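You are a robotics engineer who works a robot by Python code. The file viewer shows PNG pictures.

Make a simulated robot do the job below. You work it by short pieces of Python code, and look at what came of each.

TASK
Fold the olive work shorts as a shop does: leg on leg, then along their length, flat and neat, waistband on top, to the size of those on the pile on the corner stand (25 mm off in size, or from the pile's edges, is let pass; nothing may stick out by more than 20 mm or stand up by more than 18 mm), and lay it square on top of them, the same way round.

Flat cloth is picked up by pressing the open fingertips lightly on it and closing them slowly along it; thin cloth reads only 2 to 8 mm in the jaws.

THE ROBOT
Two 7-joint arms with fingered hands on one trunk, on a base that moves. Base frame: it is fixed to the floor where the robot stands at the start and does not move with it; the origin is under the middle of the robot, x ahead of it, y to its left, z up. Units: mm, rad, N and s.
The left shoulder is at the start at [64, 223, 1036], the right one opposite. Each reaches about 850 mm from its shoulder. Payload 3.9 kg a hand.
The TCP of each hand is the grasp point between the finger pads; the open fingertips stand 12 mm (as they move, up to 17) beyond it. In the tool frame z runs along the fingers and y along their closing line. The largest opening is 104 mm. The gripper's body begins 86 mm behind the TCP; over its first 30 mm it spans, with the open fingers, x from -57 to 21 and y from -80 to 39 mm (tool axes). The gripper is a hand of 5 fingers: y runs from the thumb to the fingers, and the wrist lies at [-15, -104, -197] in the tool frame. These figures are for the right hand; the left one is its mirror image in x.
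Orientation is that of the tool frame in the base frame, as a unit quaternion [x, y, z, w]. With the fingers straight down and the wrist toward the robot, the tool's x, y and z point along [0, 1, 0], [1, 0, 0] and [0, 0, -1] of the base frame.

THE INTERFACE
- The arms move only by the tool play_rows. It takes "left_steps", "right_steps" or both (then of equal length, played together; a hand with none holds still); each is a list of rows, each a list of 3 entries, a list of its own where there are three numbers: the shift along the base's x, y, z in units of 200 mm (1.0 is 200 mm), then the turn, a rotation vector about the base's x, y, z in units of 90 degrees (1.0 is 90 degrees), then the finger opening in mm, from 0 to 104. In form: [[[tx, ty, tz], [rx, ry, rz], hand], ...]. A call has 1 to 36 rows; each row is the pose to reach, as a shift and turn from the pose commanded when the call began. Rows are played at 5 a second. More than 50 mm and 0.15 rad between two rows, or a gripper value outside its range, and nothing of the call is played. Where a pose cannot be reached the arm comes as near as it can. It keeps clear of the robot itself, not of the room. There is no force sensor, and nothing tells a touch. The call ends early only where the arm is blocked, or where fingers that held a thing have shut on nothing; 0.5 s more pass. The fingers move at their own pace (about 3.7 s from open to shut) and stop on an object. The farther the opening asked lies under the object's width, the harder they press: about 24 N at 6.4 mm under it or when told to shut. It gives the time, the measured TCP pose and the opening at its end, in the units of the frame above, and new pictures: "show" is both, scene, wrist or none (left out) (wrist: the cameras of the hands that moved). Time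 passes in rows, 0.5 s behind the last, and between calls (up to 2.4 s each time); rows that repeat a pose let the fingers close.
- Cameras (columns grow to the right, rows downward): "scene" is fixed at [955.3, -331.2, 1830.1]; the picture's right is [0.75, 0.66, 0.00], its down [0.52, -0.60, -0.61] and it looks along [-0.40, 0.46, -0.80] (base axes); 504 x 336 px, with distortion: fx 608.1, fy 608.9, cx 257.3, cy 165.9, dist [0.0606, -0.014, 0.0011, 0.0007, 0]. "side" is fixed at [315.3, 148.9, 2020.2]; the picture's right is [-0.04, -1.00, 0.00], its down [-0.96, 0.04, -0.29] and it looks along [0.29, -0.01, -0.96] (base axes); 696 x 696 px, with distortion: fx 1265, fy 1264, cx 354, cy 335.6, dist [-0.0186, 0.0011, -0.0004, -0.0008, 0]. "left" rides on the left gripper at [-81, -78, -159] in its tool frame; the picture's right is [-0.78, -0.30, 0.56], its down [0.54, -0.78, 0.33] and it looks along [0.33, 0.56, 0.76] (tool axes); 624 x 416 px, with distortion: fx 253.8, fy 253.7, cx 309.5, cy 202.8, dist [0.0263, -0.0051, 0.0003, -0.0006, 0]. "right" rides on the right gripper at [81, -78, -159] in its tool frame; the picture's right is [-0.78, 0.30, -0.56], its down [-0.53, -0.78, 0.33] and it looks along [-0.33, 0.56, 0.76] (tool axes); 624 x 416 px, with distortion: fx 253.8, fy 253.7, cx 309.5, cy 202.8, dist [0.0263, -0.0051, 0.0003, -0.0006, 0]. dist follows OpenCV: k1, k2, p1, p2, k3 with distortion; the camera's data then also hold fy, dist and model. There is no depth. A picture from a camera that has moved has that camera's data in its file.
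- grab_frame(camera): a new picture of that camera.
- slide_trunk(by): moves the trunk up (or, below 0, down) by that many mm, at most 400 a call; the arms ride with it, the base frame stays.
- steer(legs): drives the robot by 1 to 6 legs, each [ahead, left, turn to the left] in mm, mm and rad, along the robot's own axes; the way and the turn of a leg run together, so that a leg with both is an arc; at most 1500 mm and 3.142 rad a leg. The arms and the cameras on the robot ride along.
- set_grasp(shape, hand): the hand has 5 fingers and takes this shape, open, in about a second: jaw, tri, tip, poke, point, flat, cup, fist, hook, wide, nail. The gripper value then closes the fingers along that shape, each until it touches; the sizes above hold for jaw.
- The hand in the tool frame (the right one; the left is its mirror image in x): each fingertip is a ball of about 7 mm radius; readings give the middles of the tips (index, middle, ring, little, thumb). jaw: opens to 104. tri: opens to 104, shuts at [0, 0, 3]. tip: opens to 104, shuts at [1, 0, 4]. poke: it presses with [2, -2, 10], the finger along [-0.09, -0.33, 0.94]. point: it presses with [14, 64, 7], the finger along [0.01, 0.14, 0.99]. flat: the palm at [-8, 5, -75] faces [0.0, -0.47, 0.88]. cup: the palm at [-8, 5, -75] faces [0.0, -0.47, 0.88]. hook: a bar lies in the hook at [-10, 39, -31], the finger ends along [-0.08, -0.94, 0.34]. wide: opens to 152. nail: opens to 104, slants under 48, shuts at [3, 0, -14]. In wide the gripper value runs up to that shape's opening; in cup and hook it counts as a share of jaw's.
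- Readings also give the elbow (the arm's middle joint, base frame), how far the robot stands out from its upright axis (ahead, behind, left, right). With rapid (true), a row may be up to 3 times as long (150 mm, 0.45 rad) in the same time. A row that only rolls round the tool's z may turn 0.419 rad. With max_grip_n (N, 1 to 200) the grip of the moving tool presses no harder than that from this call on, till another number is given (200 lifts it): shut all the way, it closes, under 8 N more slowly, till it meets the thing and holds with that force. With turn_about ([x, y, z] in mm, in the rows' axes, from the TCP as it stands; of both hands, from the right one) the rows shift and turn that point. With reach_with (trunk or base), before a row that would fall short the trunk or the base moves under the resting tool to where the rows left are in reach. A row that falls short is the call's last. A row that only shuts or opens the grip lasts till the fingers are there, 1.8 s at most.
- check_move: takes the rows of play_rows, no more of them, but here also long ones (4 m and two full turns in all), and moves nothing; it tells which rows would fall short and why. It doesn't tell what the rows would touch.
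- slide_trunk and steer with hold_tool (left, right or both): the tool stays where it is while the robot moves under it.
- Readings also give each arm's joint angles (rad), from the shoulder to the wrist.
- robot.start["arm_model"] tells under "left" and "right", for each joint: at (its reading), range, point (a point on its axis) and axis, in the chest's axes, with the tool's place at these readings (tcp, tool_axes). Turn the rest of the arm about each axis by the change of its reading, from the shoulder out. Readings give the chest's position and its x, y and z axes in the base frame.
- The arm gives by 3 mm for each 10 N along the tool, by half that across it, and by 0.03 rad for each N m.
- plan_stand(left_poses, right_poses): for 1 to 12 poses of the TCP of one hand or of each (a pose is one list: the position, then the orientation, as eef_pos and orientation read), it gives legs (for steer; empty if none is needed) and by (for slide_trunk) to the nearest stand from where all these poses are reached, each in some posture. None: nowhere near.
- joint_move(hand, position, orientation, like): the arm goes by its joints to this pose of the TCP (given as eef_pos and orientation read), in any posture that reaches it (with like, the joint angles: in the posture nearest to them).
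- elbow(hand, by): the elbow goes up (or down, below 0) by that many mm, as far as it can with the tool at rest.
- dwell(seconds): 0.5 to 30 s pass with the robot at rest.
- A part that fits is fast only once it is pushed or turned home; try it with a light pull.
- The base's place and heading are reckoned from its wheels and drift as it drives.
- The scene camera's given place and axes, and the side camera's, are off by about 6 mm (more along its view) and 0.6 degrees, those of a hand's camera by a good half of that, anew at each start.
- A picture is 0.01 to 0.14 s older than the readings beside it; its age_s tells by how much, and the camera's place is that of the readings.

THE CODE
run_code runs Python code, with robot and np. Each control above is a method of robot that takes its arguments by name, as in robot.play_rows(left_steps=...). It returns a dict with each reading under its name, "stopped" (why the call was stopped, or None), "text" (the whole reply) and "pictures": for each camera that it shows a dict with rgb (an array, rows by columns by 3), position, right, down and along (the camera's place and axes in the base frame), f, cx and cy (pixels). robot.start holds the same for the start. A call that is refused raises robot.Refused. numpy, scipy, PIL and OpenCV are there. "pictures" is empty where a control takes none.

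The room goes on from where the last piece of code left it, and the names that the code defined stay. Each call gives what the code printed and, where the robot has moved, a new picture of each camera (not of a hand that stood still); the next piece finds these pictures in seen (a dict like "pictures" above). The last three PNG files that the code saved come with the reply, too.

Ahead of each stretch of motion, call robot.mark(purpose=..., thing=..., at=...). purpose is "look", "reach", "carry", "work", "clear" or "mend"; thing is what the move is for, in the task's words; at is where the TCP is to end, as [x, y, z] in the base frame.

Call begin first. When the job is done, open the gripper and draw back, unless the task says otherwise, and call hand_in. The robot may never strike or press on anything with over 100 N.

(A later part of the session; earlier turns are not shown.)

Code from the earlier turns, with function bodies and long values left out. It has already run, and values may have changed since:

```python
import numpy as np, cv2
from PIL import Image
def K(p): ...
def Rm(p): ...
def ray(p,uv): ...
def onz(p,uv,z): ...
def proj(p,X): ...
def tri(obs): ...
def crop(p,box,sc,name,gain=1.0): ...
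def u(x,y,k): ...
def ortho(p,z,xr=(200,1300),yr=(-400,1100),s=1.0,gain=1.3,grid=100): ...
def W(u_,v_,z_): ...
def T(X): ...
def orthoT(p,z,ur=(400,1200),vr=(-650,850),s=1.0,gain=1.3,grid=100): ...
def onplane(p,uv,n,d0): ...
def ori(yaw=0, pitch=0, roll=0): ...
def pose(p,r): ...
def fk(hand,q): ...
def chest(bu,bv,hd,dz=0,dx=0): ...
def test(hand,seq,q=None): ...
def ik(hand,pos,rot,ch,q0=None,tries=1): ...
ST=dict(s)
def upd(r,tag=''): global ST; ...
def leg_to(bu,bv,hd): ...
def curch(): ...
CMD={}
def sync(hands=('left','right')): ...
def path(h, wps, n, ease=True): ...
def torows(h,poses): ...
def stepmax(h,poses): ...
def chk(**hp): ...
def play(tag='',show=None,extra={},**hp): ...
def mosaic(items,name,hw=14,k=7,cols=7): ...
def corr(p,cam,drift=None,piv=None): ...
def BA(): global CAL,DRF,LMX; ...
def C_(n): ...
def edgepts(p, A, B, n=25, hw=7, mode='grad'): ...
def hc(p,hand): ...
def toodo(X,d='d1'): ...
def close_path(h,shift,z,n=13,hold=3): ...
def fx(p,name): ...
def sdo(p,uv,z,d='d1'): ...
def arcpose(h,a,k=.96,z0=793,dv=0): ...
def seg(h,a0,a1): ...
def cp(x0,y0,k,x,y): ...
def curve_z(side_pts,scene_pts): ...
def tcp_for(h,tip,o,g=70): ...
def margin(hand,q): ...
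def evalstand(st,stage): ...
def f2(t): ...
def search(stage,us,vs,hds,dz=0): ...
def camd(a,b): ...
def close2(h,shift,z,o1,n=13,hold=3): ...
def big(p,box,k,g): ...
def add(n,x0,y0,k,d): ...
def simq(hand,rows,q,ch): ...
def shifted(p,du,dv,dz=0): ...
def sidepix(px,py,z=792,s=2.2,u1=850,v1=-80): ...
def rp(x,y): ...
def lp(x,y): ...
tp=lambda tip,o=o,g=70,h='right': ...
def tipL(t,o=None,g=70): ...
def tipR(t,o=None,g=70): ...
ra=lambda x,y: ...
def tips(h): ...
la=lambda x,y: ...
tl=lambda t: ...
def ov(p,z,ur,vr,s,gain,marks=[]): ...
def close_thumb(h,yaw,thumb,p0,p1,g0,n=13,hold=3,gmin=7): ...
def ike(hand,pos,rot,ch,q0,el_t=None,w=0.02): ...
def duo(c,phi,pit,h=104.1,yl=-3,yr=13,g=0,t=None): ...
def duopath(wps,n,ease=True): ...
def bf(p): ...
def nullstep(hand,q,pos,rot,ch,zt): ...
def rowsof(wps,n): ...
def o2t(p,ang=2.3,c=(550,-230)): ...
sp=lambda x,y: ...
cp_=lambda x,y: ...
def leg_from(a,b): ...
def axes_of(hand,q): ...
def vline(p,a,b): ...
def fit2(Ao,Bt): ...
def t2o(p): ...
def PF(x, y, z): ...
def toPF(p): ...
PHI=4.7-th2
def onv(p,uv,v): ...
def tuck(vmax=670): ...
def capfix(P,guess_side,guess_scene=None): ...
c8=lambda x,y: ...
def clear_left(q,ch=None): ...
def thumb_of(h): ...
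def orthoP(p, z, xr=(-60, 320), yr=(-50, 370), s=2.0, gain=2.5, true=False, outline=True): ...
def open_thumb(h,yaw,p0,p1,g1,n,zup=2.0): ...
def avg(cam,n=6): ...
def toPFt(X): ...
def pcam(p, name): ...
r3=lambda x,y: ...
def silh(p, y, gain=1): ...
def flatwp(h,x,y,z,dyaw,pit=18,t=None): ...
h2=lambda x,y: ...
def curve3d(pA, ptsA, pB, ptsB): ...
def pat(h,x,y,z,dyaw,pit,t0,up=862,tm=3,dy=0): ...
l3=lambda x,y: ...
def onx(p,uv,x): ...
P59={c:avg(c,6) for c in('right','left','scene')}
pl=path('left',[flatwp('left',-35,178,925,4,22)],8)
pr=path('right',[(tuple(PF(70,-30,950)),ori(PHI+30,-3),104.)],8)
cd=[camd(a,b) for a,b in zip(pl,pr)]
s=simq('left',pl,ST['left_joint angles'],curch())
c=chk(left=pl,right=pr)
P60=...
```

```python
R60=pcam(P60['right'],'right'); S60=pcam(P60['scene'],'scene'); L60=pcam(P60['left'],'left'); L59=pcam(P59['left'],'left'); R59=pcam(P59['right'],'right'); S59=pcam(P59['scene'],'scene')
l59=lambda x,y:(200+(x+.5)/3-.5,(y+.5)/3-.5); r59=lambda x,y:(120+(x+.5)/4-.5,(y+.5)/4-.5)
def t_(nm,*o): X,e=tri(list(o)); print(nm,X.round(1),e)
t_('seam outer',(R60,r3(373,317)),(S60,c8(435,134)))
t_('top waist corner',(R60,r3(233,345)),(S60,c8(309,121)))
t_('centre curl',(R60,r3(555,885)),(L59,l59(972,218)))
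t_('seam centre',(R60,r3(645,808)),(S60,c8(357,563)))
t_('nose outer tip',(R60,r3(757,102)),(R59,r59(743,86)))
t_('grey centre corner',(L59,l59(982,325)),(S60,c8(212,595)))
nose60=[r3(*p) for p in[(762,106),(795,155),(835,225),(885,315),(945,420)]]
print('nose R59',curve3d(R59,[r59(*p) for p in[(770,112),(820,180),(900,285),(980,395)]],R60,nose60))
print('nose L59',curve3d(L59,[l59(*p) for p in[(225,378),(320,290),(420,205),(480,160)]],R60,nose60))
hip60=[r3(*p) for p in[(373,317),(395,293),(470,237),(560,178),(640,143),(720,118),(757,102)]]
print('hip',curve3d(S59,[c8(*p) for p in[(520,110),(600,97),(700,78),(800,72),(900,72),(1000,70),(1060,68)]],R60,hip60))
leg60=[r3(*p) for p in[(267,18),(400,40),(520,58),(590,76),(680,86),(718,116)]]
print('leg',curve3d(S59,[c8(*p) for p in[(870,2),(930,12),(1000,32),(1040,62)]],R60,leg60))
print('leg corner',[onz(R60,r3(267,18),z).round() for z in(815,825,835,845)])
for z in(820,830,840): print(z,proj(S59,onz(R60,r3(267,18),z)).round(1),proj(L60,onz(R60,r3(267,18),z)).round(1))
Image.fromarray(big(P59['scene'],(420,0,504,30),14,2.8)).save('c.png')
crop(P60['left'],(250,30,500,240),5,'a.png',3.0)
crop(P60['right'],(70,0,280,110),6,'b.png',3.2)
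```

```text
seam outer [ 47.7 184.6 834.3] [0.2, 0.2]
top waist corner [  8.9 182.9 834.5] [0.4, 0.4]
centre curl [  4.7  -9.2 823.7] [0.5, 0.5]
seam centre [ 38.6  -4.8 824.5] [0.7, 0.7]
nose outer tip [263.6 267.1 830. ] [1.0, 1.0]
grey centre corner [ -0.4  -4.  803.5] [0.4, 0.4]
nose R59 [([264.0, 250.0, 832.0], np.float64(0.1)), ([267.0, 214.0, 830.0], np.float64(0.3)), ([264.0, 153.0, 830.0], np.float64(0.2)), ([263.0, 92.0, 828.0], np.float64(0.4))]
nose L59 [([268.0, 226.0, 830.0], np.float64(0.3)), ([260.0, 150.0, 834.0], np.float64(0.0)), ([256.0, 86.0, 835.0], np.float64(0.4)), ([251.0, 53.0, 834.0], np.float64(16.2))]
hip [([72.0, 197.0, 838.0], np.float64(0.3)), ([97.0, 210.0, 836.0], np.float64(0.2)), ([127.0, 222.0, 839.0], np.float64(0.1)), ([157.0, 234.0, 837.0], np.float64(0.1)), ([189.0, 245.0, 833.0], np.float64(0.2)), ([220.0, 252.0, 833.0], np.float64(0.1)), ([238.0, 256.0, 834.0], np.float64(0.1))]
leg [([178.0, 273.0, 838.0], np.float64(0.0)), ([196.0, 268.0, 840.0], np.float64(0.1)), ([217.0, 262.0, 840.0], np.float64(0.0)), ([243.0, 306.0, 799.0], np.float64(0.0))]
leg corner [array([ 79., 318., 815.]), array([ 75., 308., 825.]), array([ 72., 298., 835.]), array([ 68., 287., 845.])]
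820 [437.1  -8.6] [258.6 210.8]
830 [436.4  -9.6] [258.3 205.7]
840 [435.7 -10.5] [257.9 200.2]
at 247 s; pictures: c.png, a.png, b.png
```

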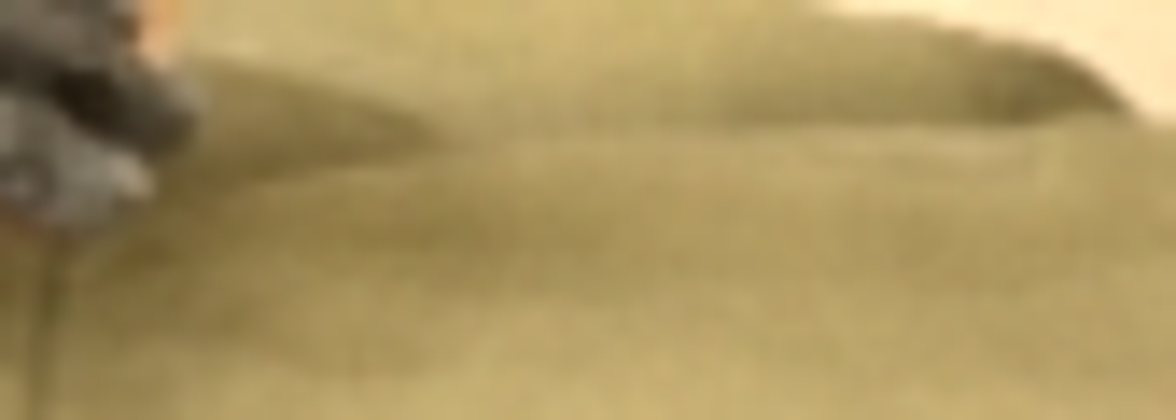

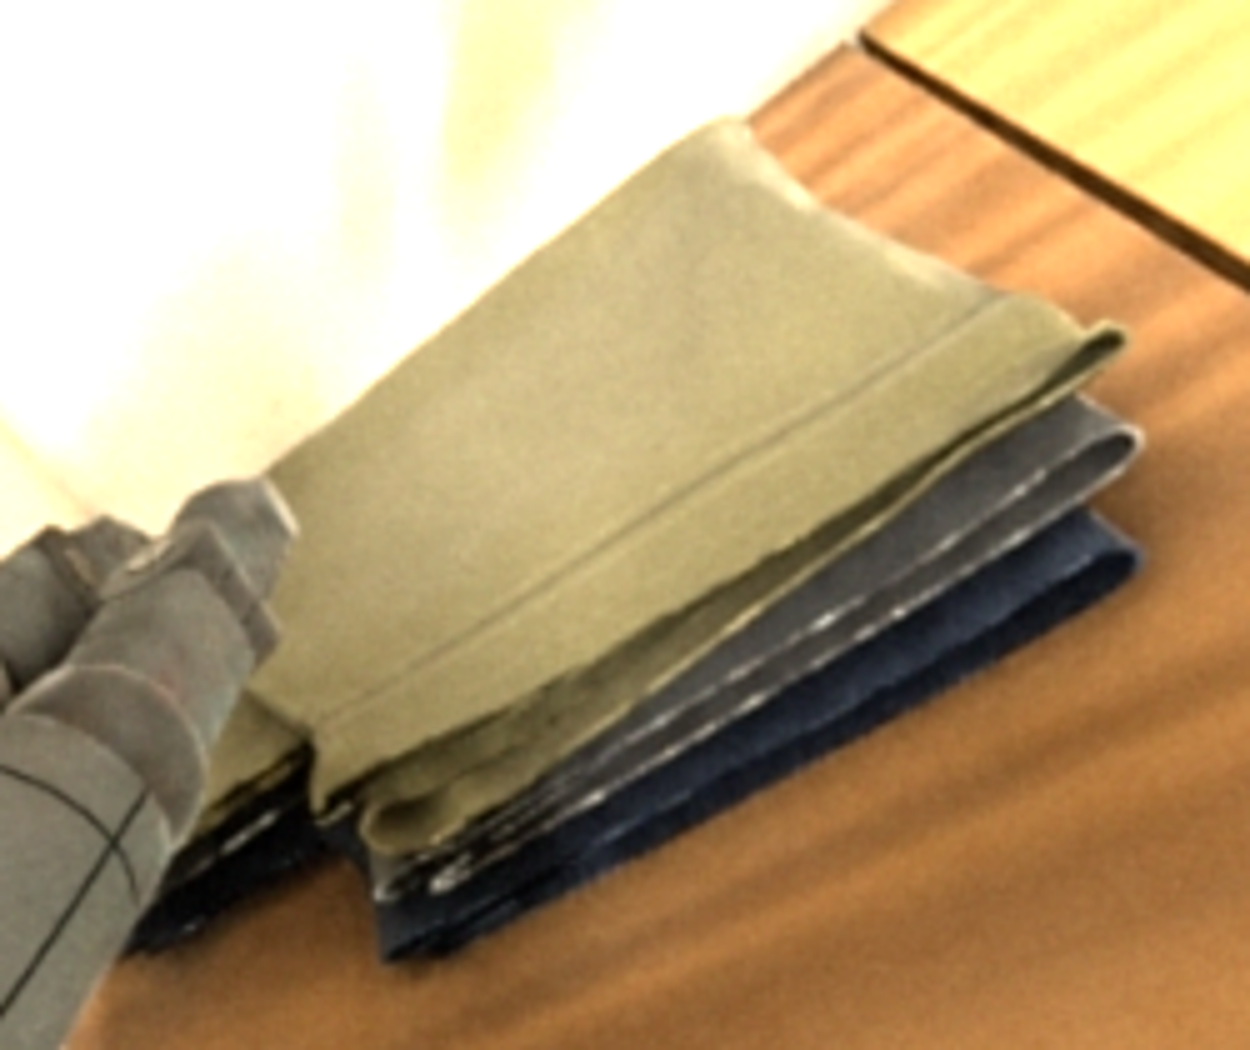

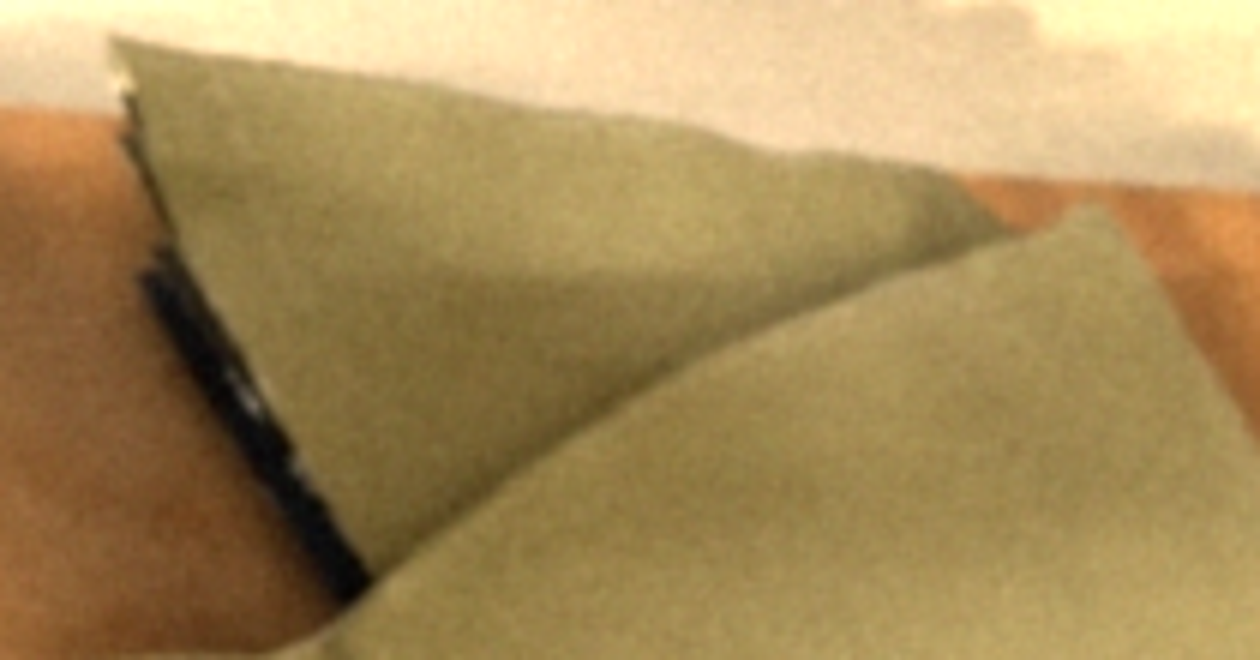

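```python
pl=path('left',[flatwp('left',50,135,868,2,24,7),flatwp('left',52,130,842,2,25,10),flatwp('left',52,136,826,2,25,12),flatwp('left',52,152,822.5,2,25,14),flatwp('left',52,205,822,2,25,20),flatwp('left',52,210,830,2,25,21),flatwp('left',95,190,872,4,24,25)],25,ease=False)
pr=path('right',[flatwp('right',32,2,868,45,12,7),flatwp('right',28,8,830,45,12,9),flatwp('right',28,8,820,45,12,11),flatwp('right',28,8,820,45,12,22),flatwp('right',40,0,862,45,12,25)],25,ease=False)
cd=[camd(a,b) for a,b in zip(pl,pr)]; print(cd)
for h,p in(('left',pl),('right',pr)):
    s=simq(h,p,ST[h+'_joint angles'],curch()); print(h,[(round(e),el.round().tolist(),round(q[1],2),round(q[5],2),round(q[3],2)) for e,q,el in s][::4])
c=chk(left=pl,right=pr)
```

```text
[220, 184, 156, 138, 128, 124, 124, 115, 109, 109, 113, 119, 126, 135, 143, 153, 162, 171, 179, 186, 189, 185, 182, 179, 175]
left [(0, [290.0, 720.0, 761.0], np.float64(0.24), np.float64(-1.81), np.float64(2.4)), (0, [293.0, 711.0, 759.0], np.float64(0.21), np.float64(-1.57), np.float64(2.17)), (0, [276.0, 709.0, 751.0], np.float64(0.22), np.float64(-1.42), np.float64(2.08)), (0, [256.0, 721.0, 745.0], np.float64(0.27), np.float64(-1.32), np.float64(2.06)), (0, [240.0, 748.0, 750.0], np.float64(0.36), np.float64(-1.28), np.float64(2.09)), (0, [231.0, 771.0, 758.0], np.float64(0.43), np.float64(-1.26), np.float64(2.11)), (0, [298.0, 744.0, 776.0], np.float64(0.31), np.float64(-1.39), np.float64(1.99))]
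right [(0, [538.0, 94.0, 1033.0], np.float64(0.52), np.float64(-1.34), np.float64(1.49)), (0, [493.0, 7.0, 980.0], np.float64(0.81), np.float64(-1.09), np.float64(1.94)), (0, [470.0, -10.0, 940.0], np.float64(0.86), np.float64(-0.87), np.float64(2.01)), (0, [468.0, -10.0, 936.0], np.float64(0.86), np.float64(-0.85), np.float64(2.0)), (0, [468.0, -10.0, 936.0], np.float64(0.86), np.float64(-0.85), np.float64(2.0)), (0, [468.0, -10.0, 936.0], np.float64(0.86), np.float64(-0.85), np.float64(2.0)), (0, [474.0, -12.0, 956.0], np.float64(0.87), np.float64(-0.9), np.float64(1.98))]
{'left': (np.float64(24.4), 0.01), 'right': (np.float64(32.8), 0.053)}
every row is in reach
left fingertips at the last pose, as now bent (base frame): [[445.0, 881.0, 872.0], [441.0, 906.0, 873.0], [421.0, 919.0, 873.0], [388.0, 922.0, 875.0], [423.0, 832.0, 877.0]]
right fingertips at the last pose, as now bent (base frame): [[466.0, 712.0, 865.0], [491.0, 717.0, 862.0], [508.0, 702.0, 865.0], [525.0, 674.0, 872.0], [428.0, 677.0, 879.0]]
at 247 s; pictures: scene, side
```

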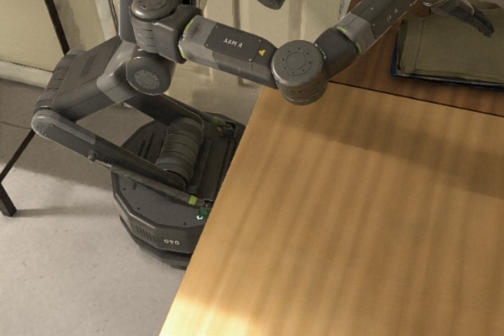

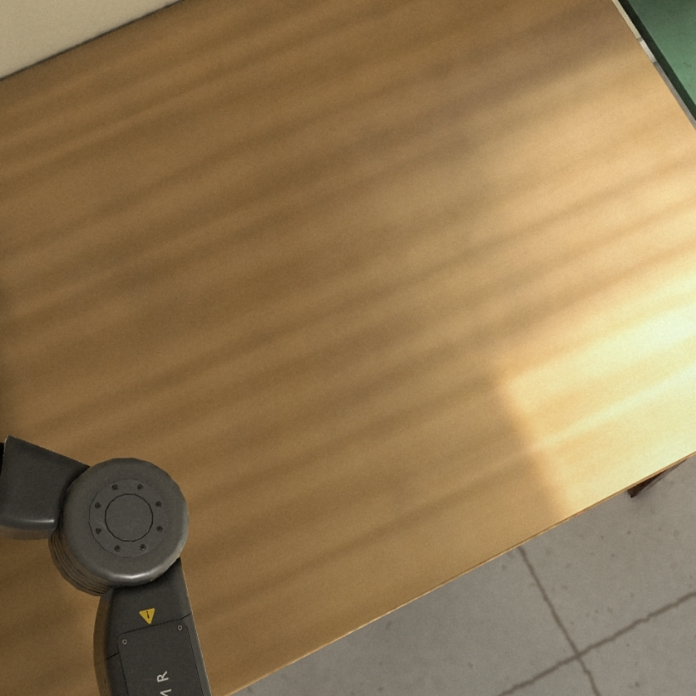

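```python
robot.mark(purpose='work',thing='smooth the waistband of the olive work shorts',at=W(*flatwp('left',48,208,822,15,25)[0]).tolist())
pl=path('left',[flatwp('left',50,138,872,0,24,7),flatwp('left',52,132,846,-2,25,10),flatwp('left',52,134,828,-2,25,12)],12,ease=False)
pr=path('right',[flatwp('right',32,4,868,45,12,7),flatwp('right',30,12,832,45,12,9),flatwp('right',30,12,816,45,12,12)],12,ease=False)
cd=[camd(a,b) for a,b in zip(pl,pr)]; print(cd)
r=play('pin',left=pl,right=pr); print(clear_left(ST['left_joint angles']))
print([toPF(t).round(1).tolist() for t in tips('right')]); print([toPF(t).round(1).tolist() for t in tips('left')])
P61={c:avg(c,4) for c in('right','left','scene')}
Image.fromarray(big(P61['scene'],(370,0,504,100),8,2.8)).save('c.png')
crop(P61['right'],(120,0,460,260),4,'b.png',3.0)
```

```text
[220, 184, 157, 140, 132, 129, 131, 124, 120, 121, 122, 126]
pin stopped: None t 249.6 base [119.92 393.39] hd 10.7
   left [644.8  574.18 765.9 ] open 0.0 q [0.557, 0.286, -0.614, 2.073, -0.136, -1.286, 0.621] elbow [253. 726. 747.]
   right [655.25 399.27 778.2 ] open 96.0 q [1.262, 0.846, -1.253, 1.995, 0.874, -0.843, 0.501] elbow [467.  -7. 933.]
    left meas-cmd [-0.51 -0.11  0.06] rot 0.004 tips [[-11.2, 96.1, -24.2], [11.1, 105.7, -19.7], [33.2, 97.7, -23.5], [54.2, 75.4, -35.9], [-40.0, 56.5, -47.1]]
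    right meas-cmd [0.04 0.85 3.  ] rot 0.015 tips [[11.6, 95.7, -23.7], [-10.3, 108.7, -21.8], [-31.9, 97.6, -23.9], [-55.0, 76.1, -35.4], [39.6, 56.9, -47.1]]
(97, 23)
[[5.8, 21.3, 822.6], [30.4, 14.7, 823.6], [37.4, -8.7, 823.2], [36.5, -41.6, 829.6], [-44.6, 11.5, 836.8]]
[[39.3, 111.2, 828.4], [51.1, 132.9, 828.4], [43.4, 155.4, 828.5], [19.1, 177.7, 830.4], [-7.7, 84.8, 832.3]]
right frame noise 5.14
left frame noise 3.12
scene frame noise 1.03
at 250 s; pictures: scene, right, left, side, c.png, b.png
```

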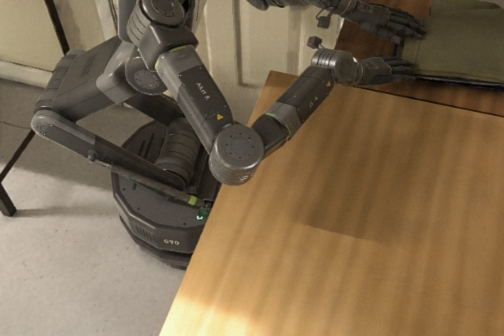

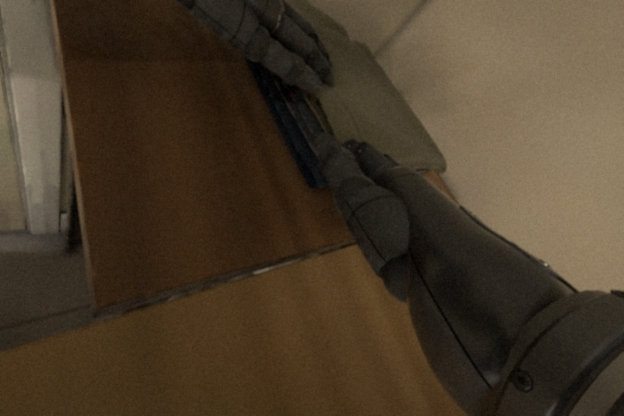

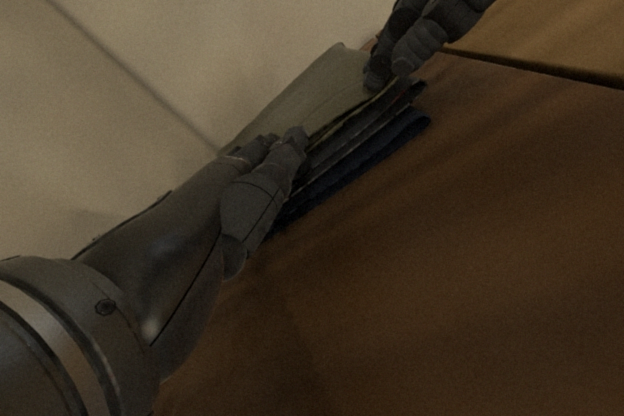

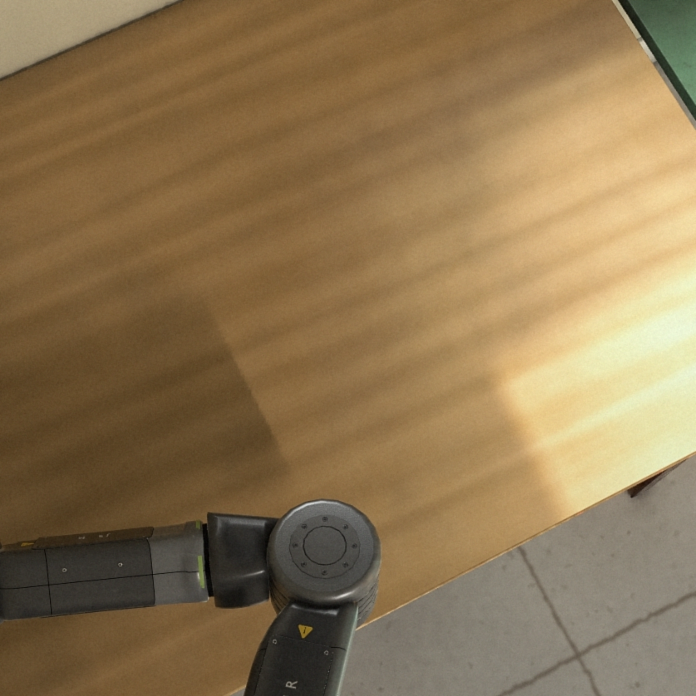

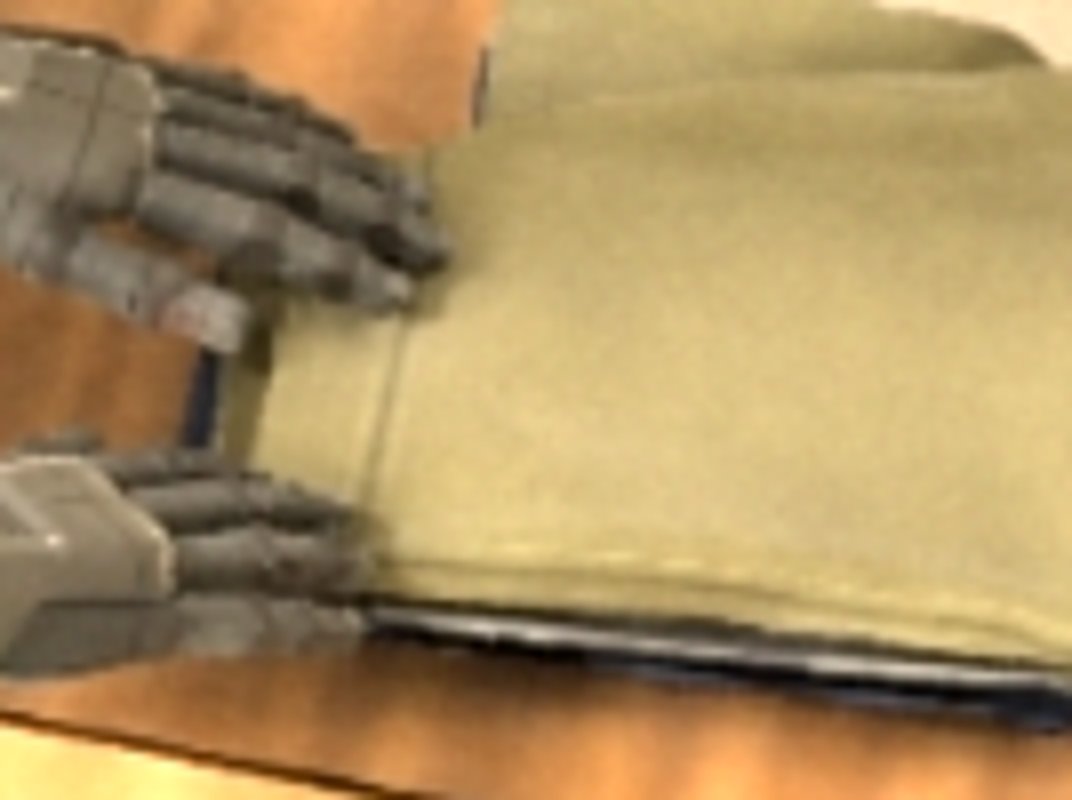

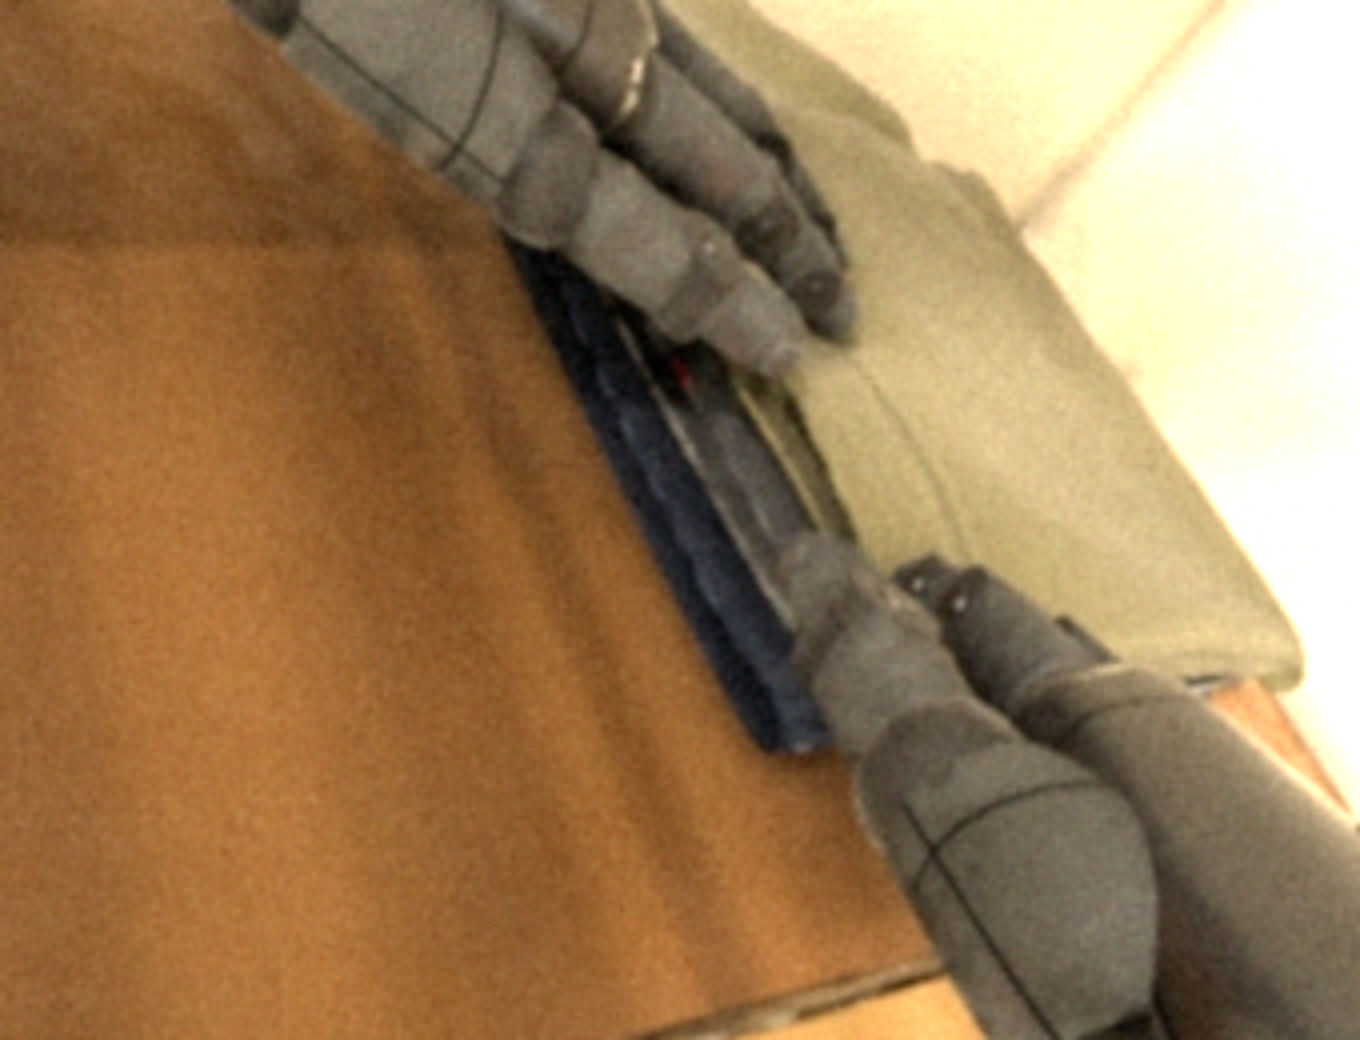

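```python
pl=path('left',[flatwp('left',53,146,823.5,1,25,2),flatwp('left',52,175,822.5,7.5,25,6),flatwp('left',47,208,822,15,25,10),flatwp('left',47,212,832,16,25,11),flatwp('left',20,205,880,12,24,14)],14,ease=False)
r=play('iron waist',left=pl); print(clear_left(ST['left_joint angles']), T(np.array(ST['right_eef_pos'])-CMD['right']['p']))
P62={c:avg(c,6) for c in('right','left','scene')}
Image.fromarray(big(P62['scene'],(370,0,504,100),8,2.8)).save('c.png')
crop(P62['right'],(180,0,460,230),5,'b.png',3.0)
crop(P62['left'],(250,30,500,260),5,'a.png',3.0)
```

```text
iron waist stopped: None t 253.0 base [119.87 393.52] hd 10.7
   left [609.99 620.38 819.3 ] open 96.0 q [0.585, 0.229, -0.536, 2.241, -0.269, -1.625, 0.625] elbow [266. 712. 747.]
   right [656.31 400.44 779.3 ] open 96.0 q [1.262, 0.848, -1.25, 1.995, 0.871, -0.838, 0.501] elbow [467.  -7. 932.]
    left meas-cmd [-0.43  0.63 -0.09] rot 0.002 tips [[-12.5, 96.1, -25.0], [10.0, 106.3, -18.5], [32.9, 95.7, -21.9], [54.2, 75.4, -35.9], [-40.0, 56.5, -47.1]]
(97, 38) [1.09 2.03 4.1 ]
right frame noise 3.84
left frame noise 2.36
scene frame noise 1.12
at 253 s; pictures: scene, left, side, c.png, b.png, a.png
```

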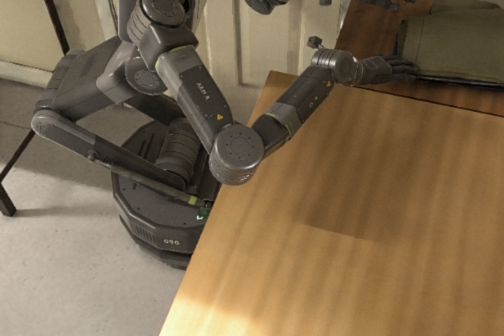

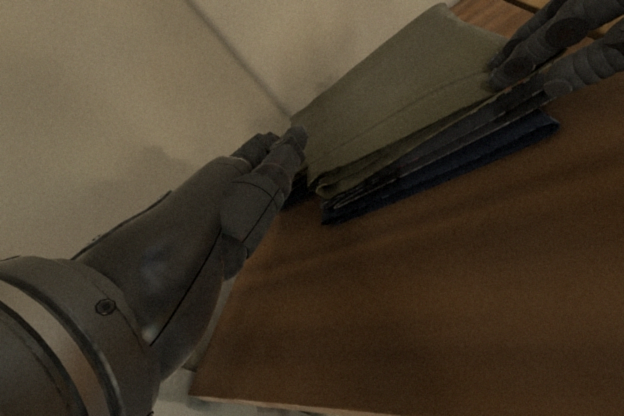

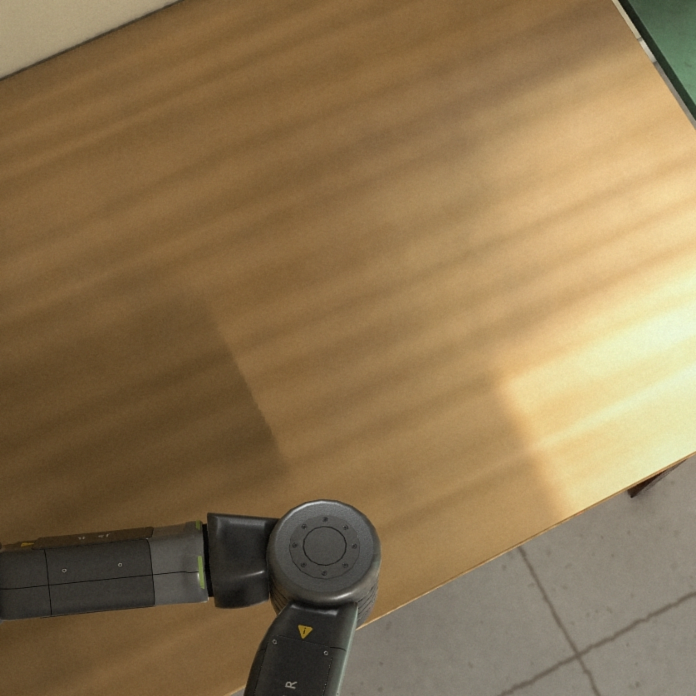

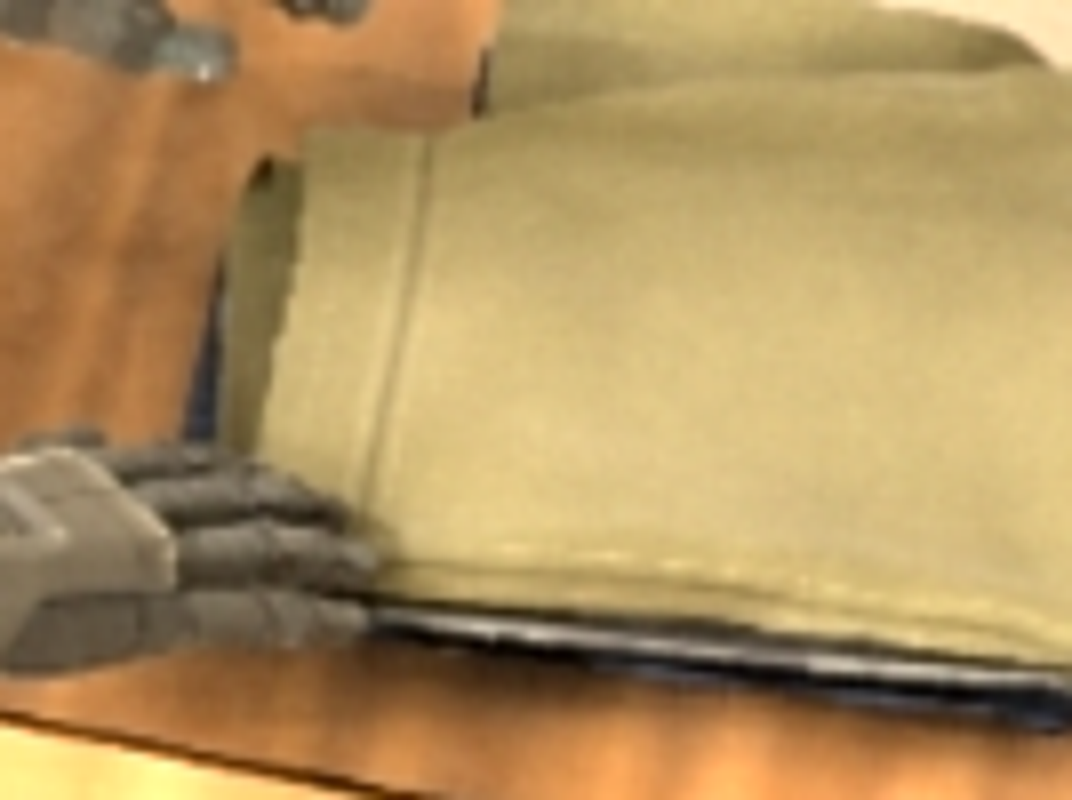

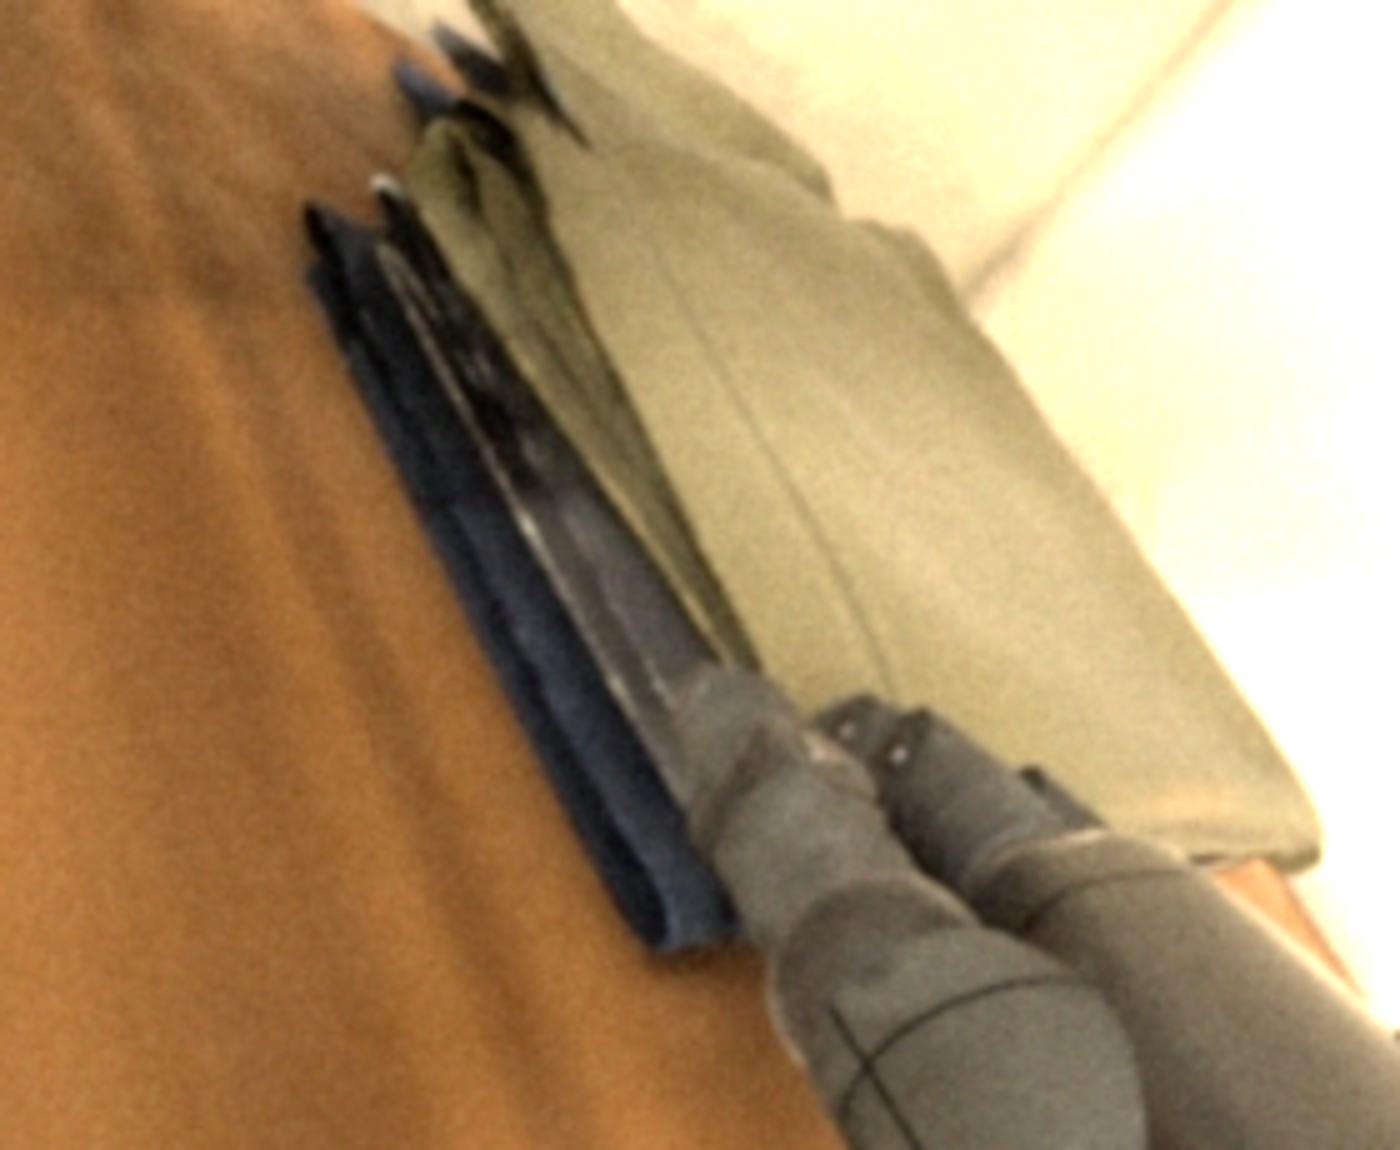

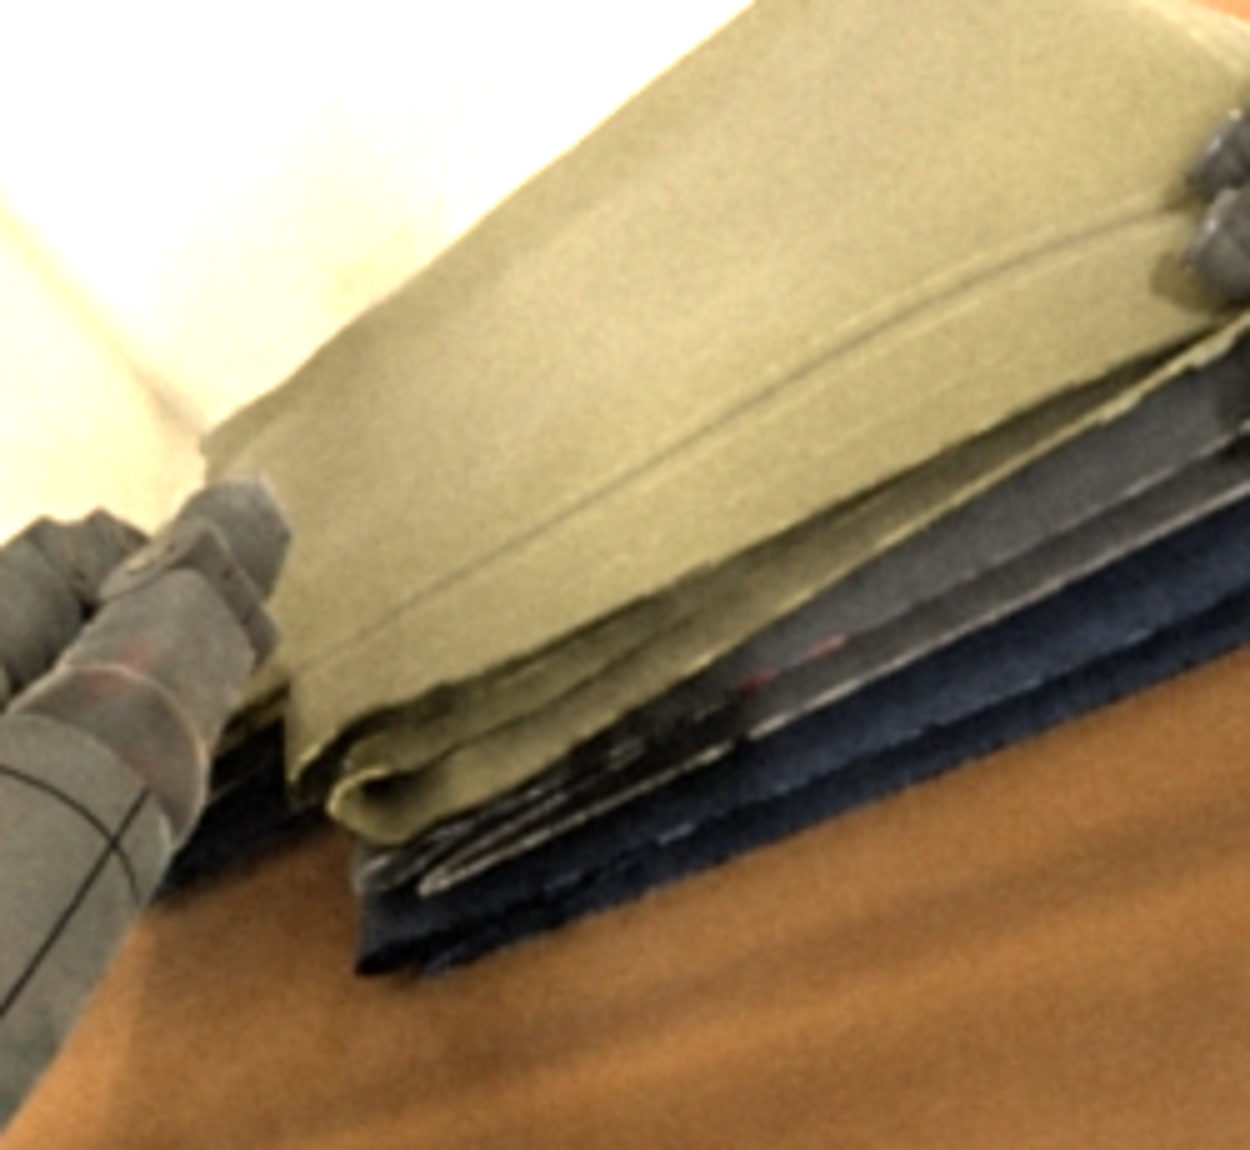

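```python
S=avg('scene',6); D=avg('side',4)
Image.fromarray(np.clip(S['rgb'],0,255).astype(np.uint8)).resize((1008,672),Image.BICUBIC).save('a.png')
Image.fromarray(np.clip(D['rgb'],0,255).astype(np.uint8)).save('b.png')
crop(S,(370,0,504,100),8,'c.png',1.6)
print({k:ST[k] for k in ST if 'elbow' in k or 'joint' in k})
```

```text
scene frame noise 1.12
side frame noise 1.52
{'left_joint angles': [0.585, 0.229, -0.536, 2.241, -0.269, -1.625, 0.625], 'left_elbow': [-41.0, 759.0, 747.0], 'right_joint angles': [1.262, 0.848, -1.25, 1.995, 0.871, -0.838, 0.501], 'right_elbow': [431.0, 181.0, 932.0], "left joints allow a turn about the tool's z of": [4.712, -1.047]}
at 253 s; pictures: a.png, b.png, c.png
```

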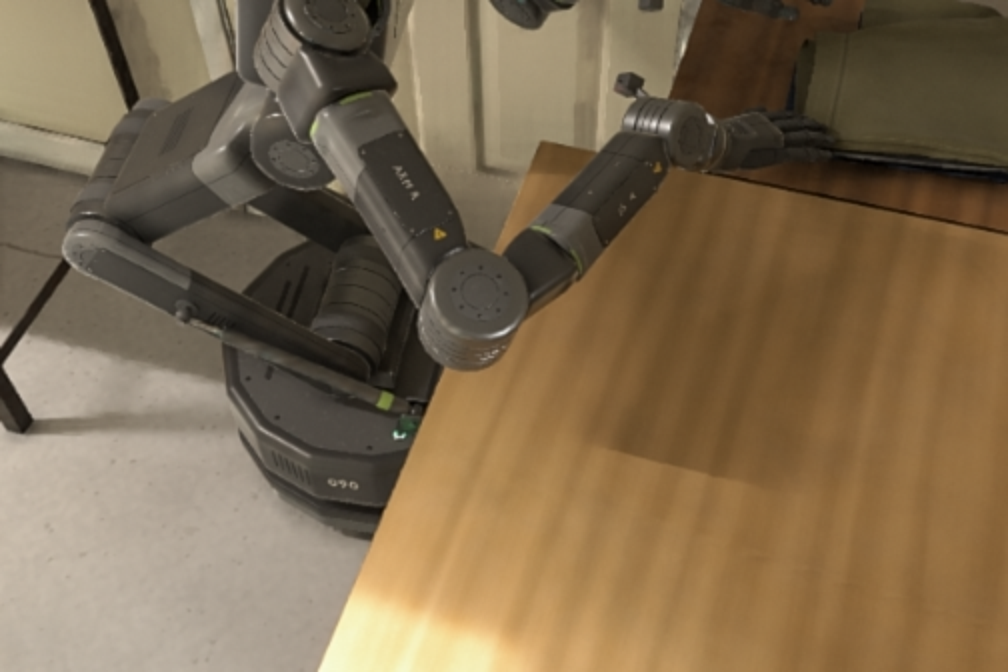

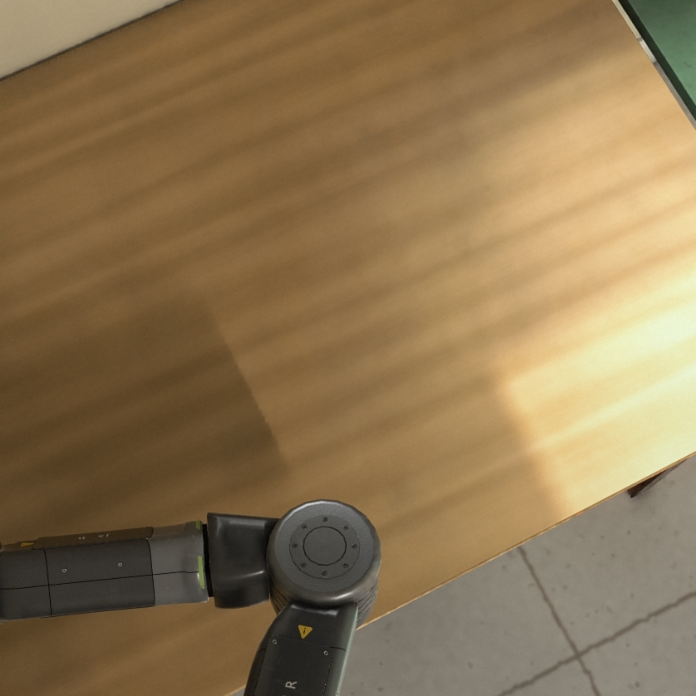

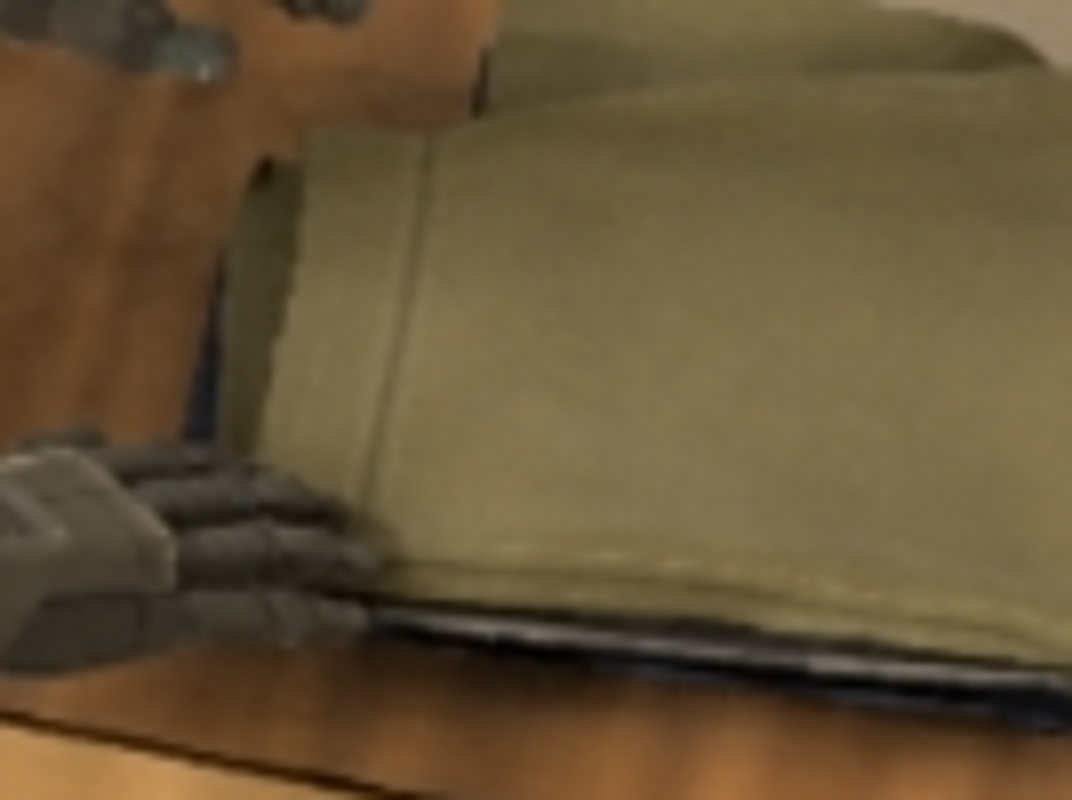

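```python
L63=avg('left',6); R63=avg('right',6); S63=S
Image.fromarray(big(L63,(0,0,624,416),2,1.6)).save('a.png')
Image.fromarray(big(R63,(0,0,624,416),2,1.6)).save('b.png')
for n,p in(('left',L63),('right',R63)): print(n,pcam(p,n)['position'])
print(pcam(S63,'scene')['position'])
```

```text
left frame noise 4.17
right frame noise 2.93
left [-186.9    69.12  934.72]
right [-183.76  -61.76  915.54]
[  -88.52 -1119.99  1836.07]
at 253 s; pictures: a.png, b.png
```

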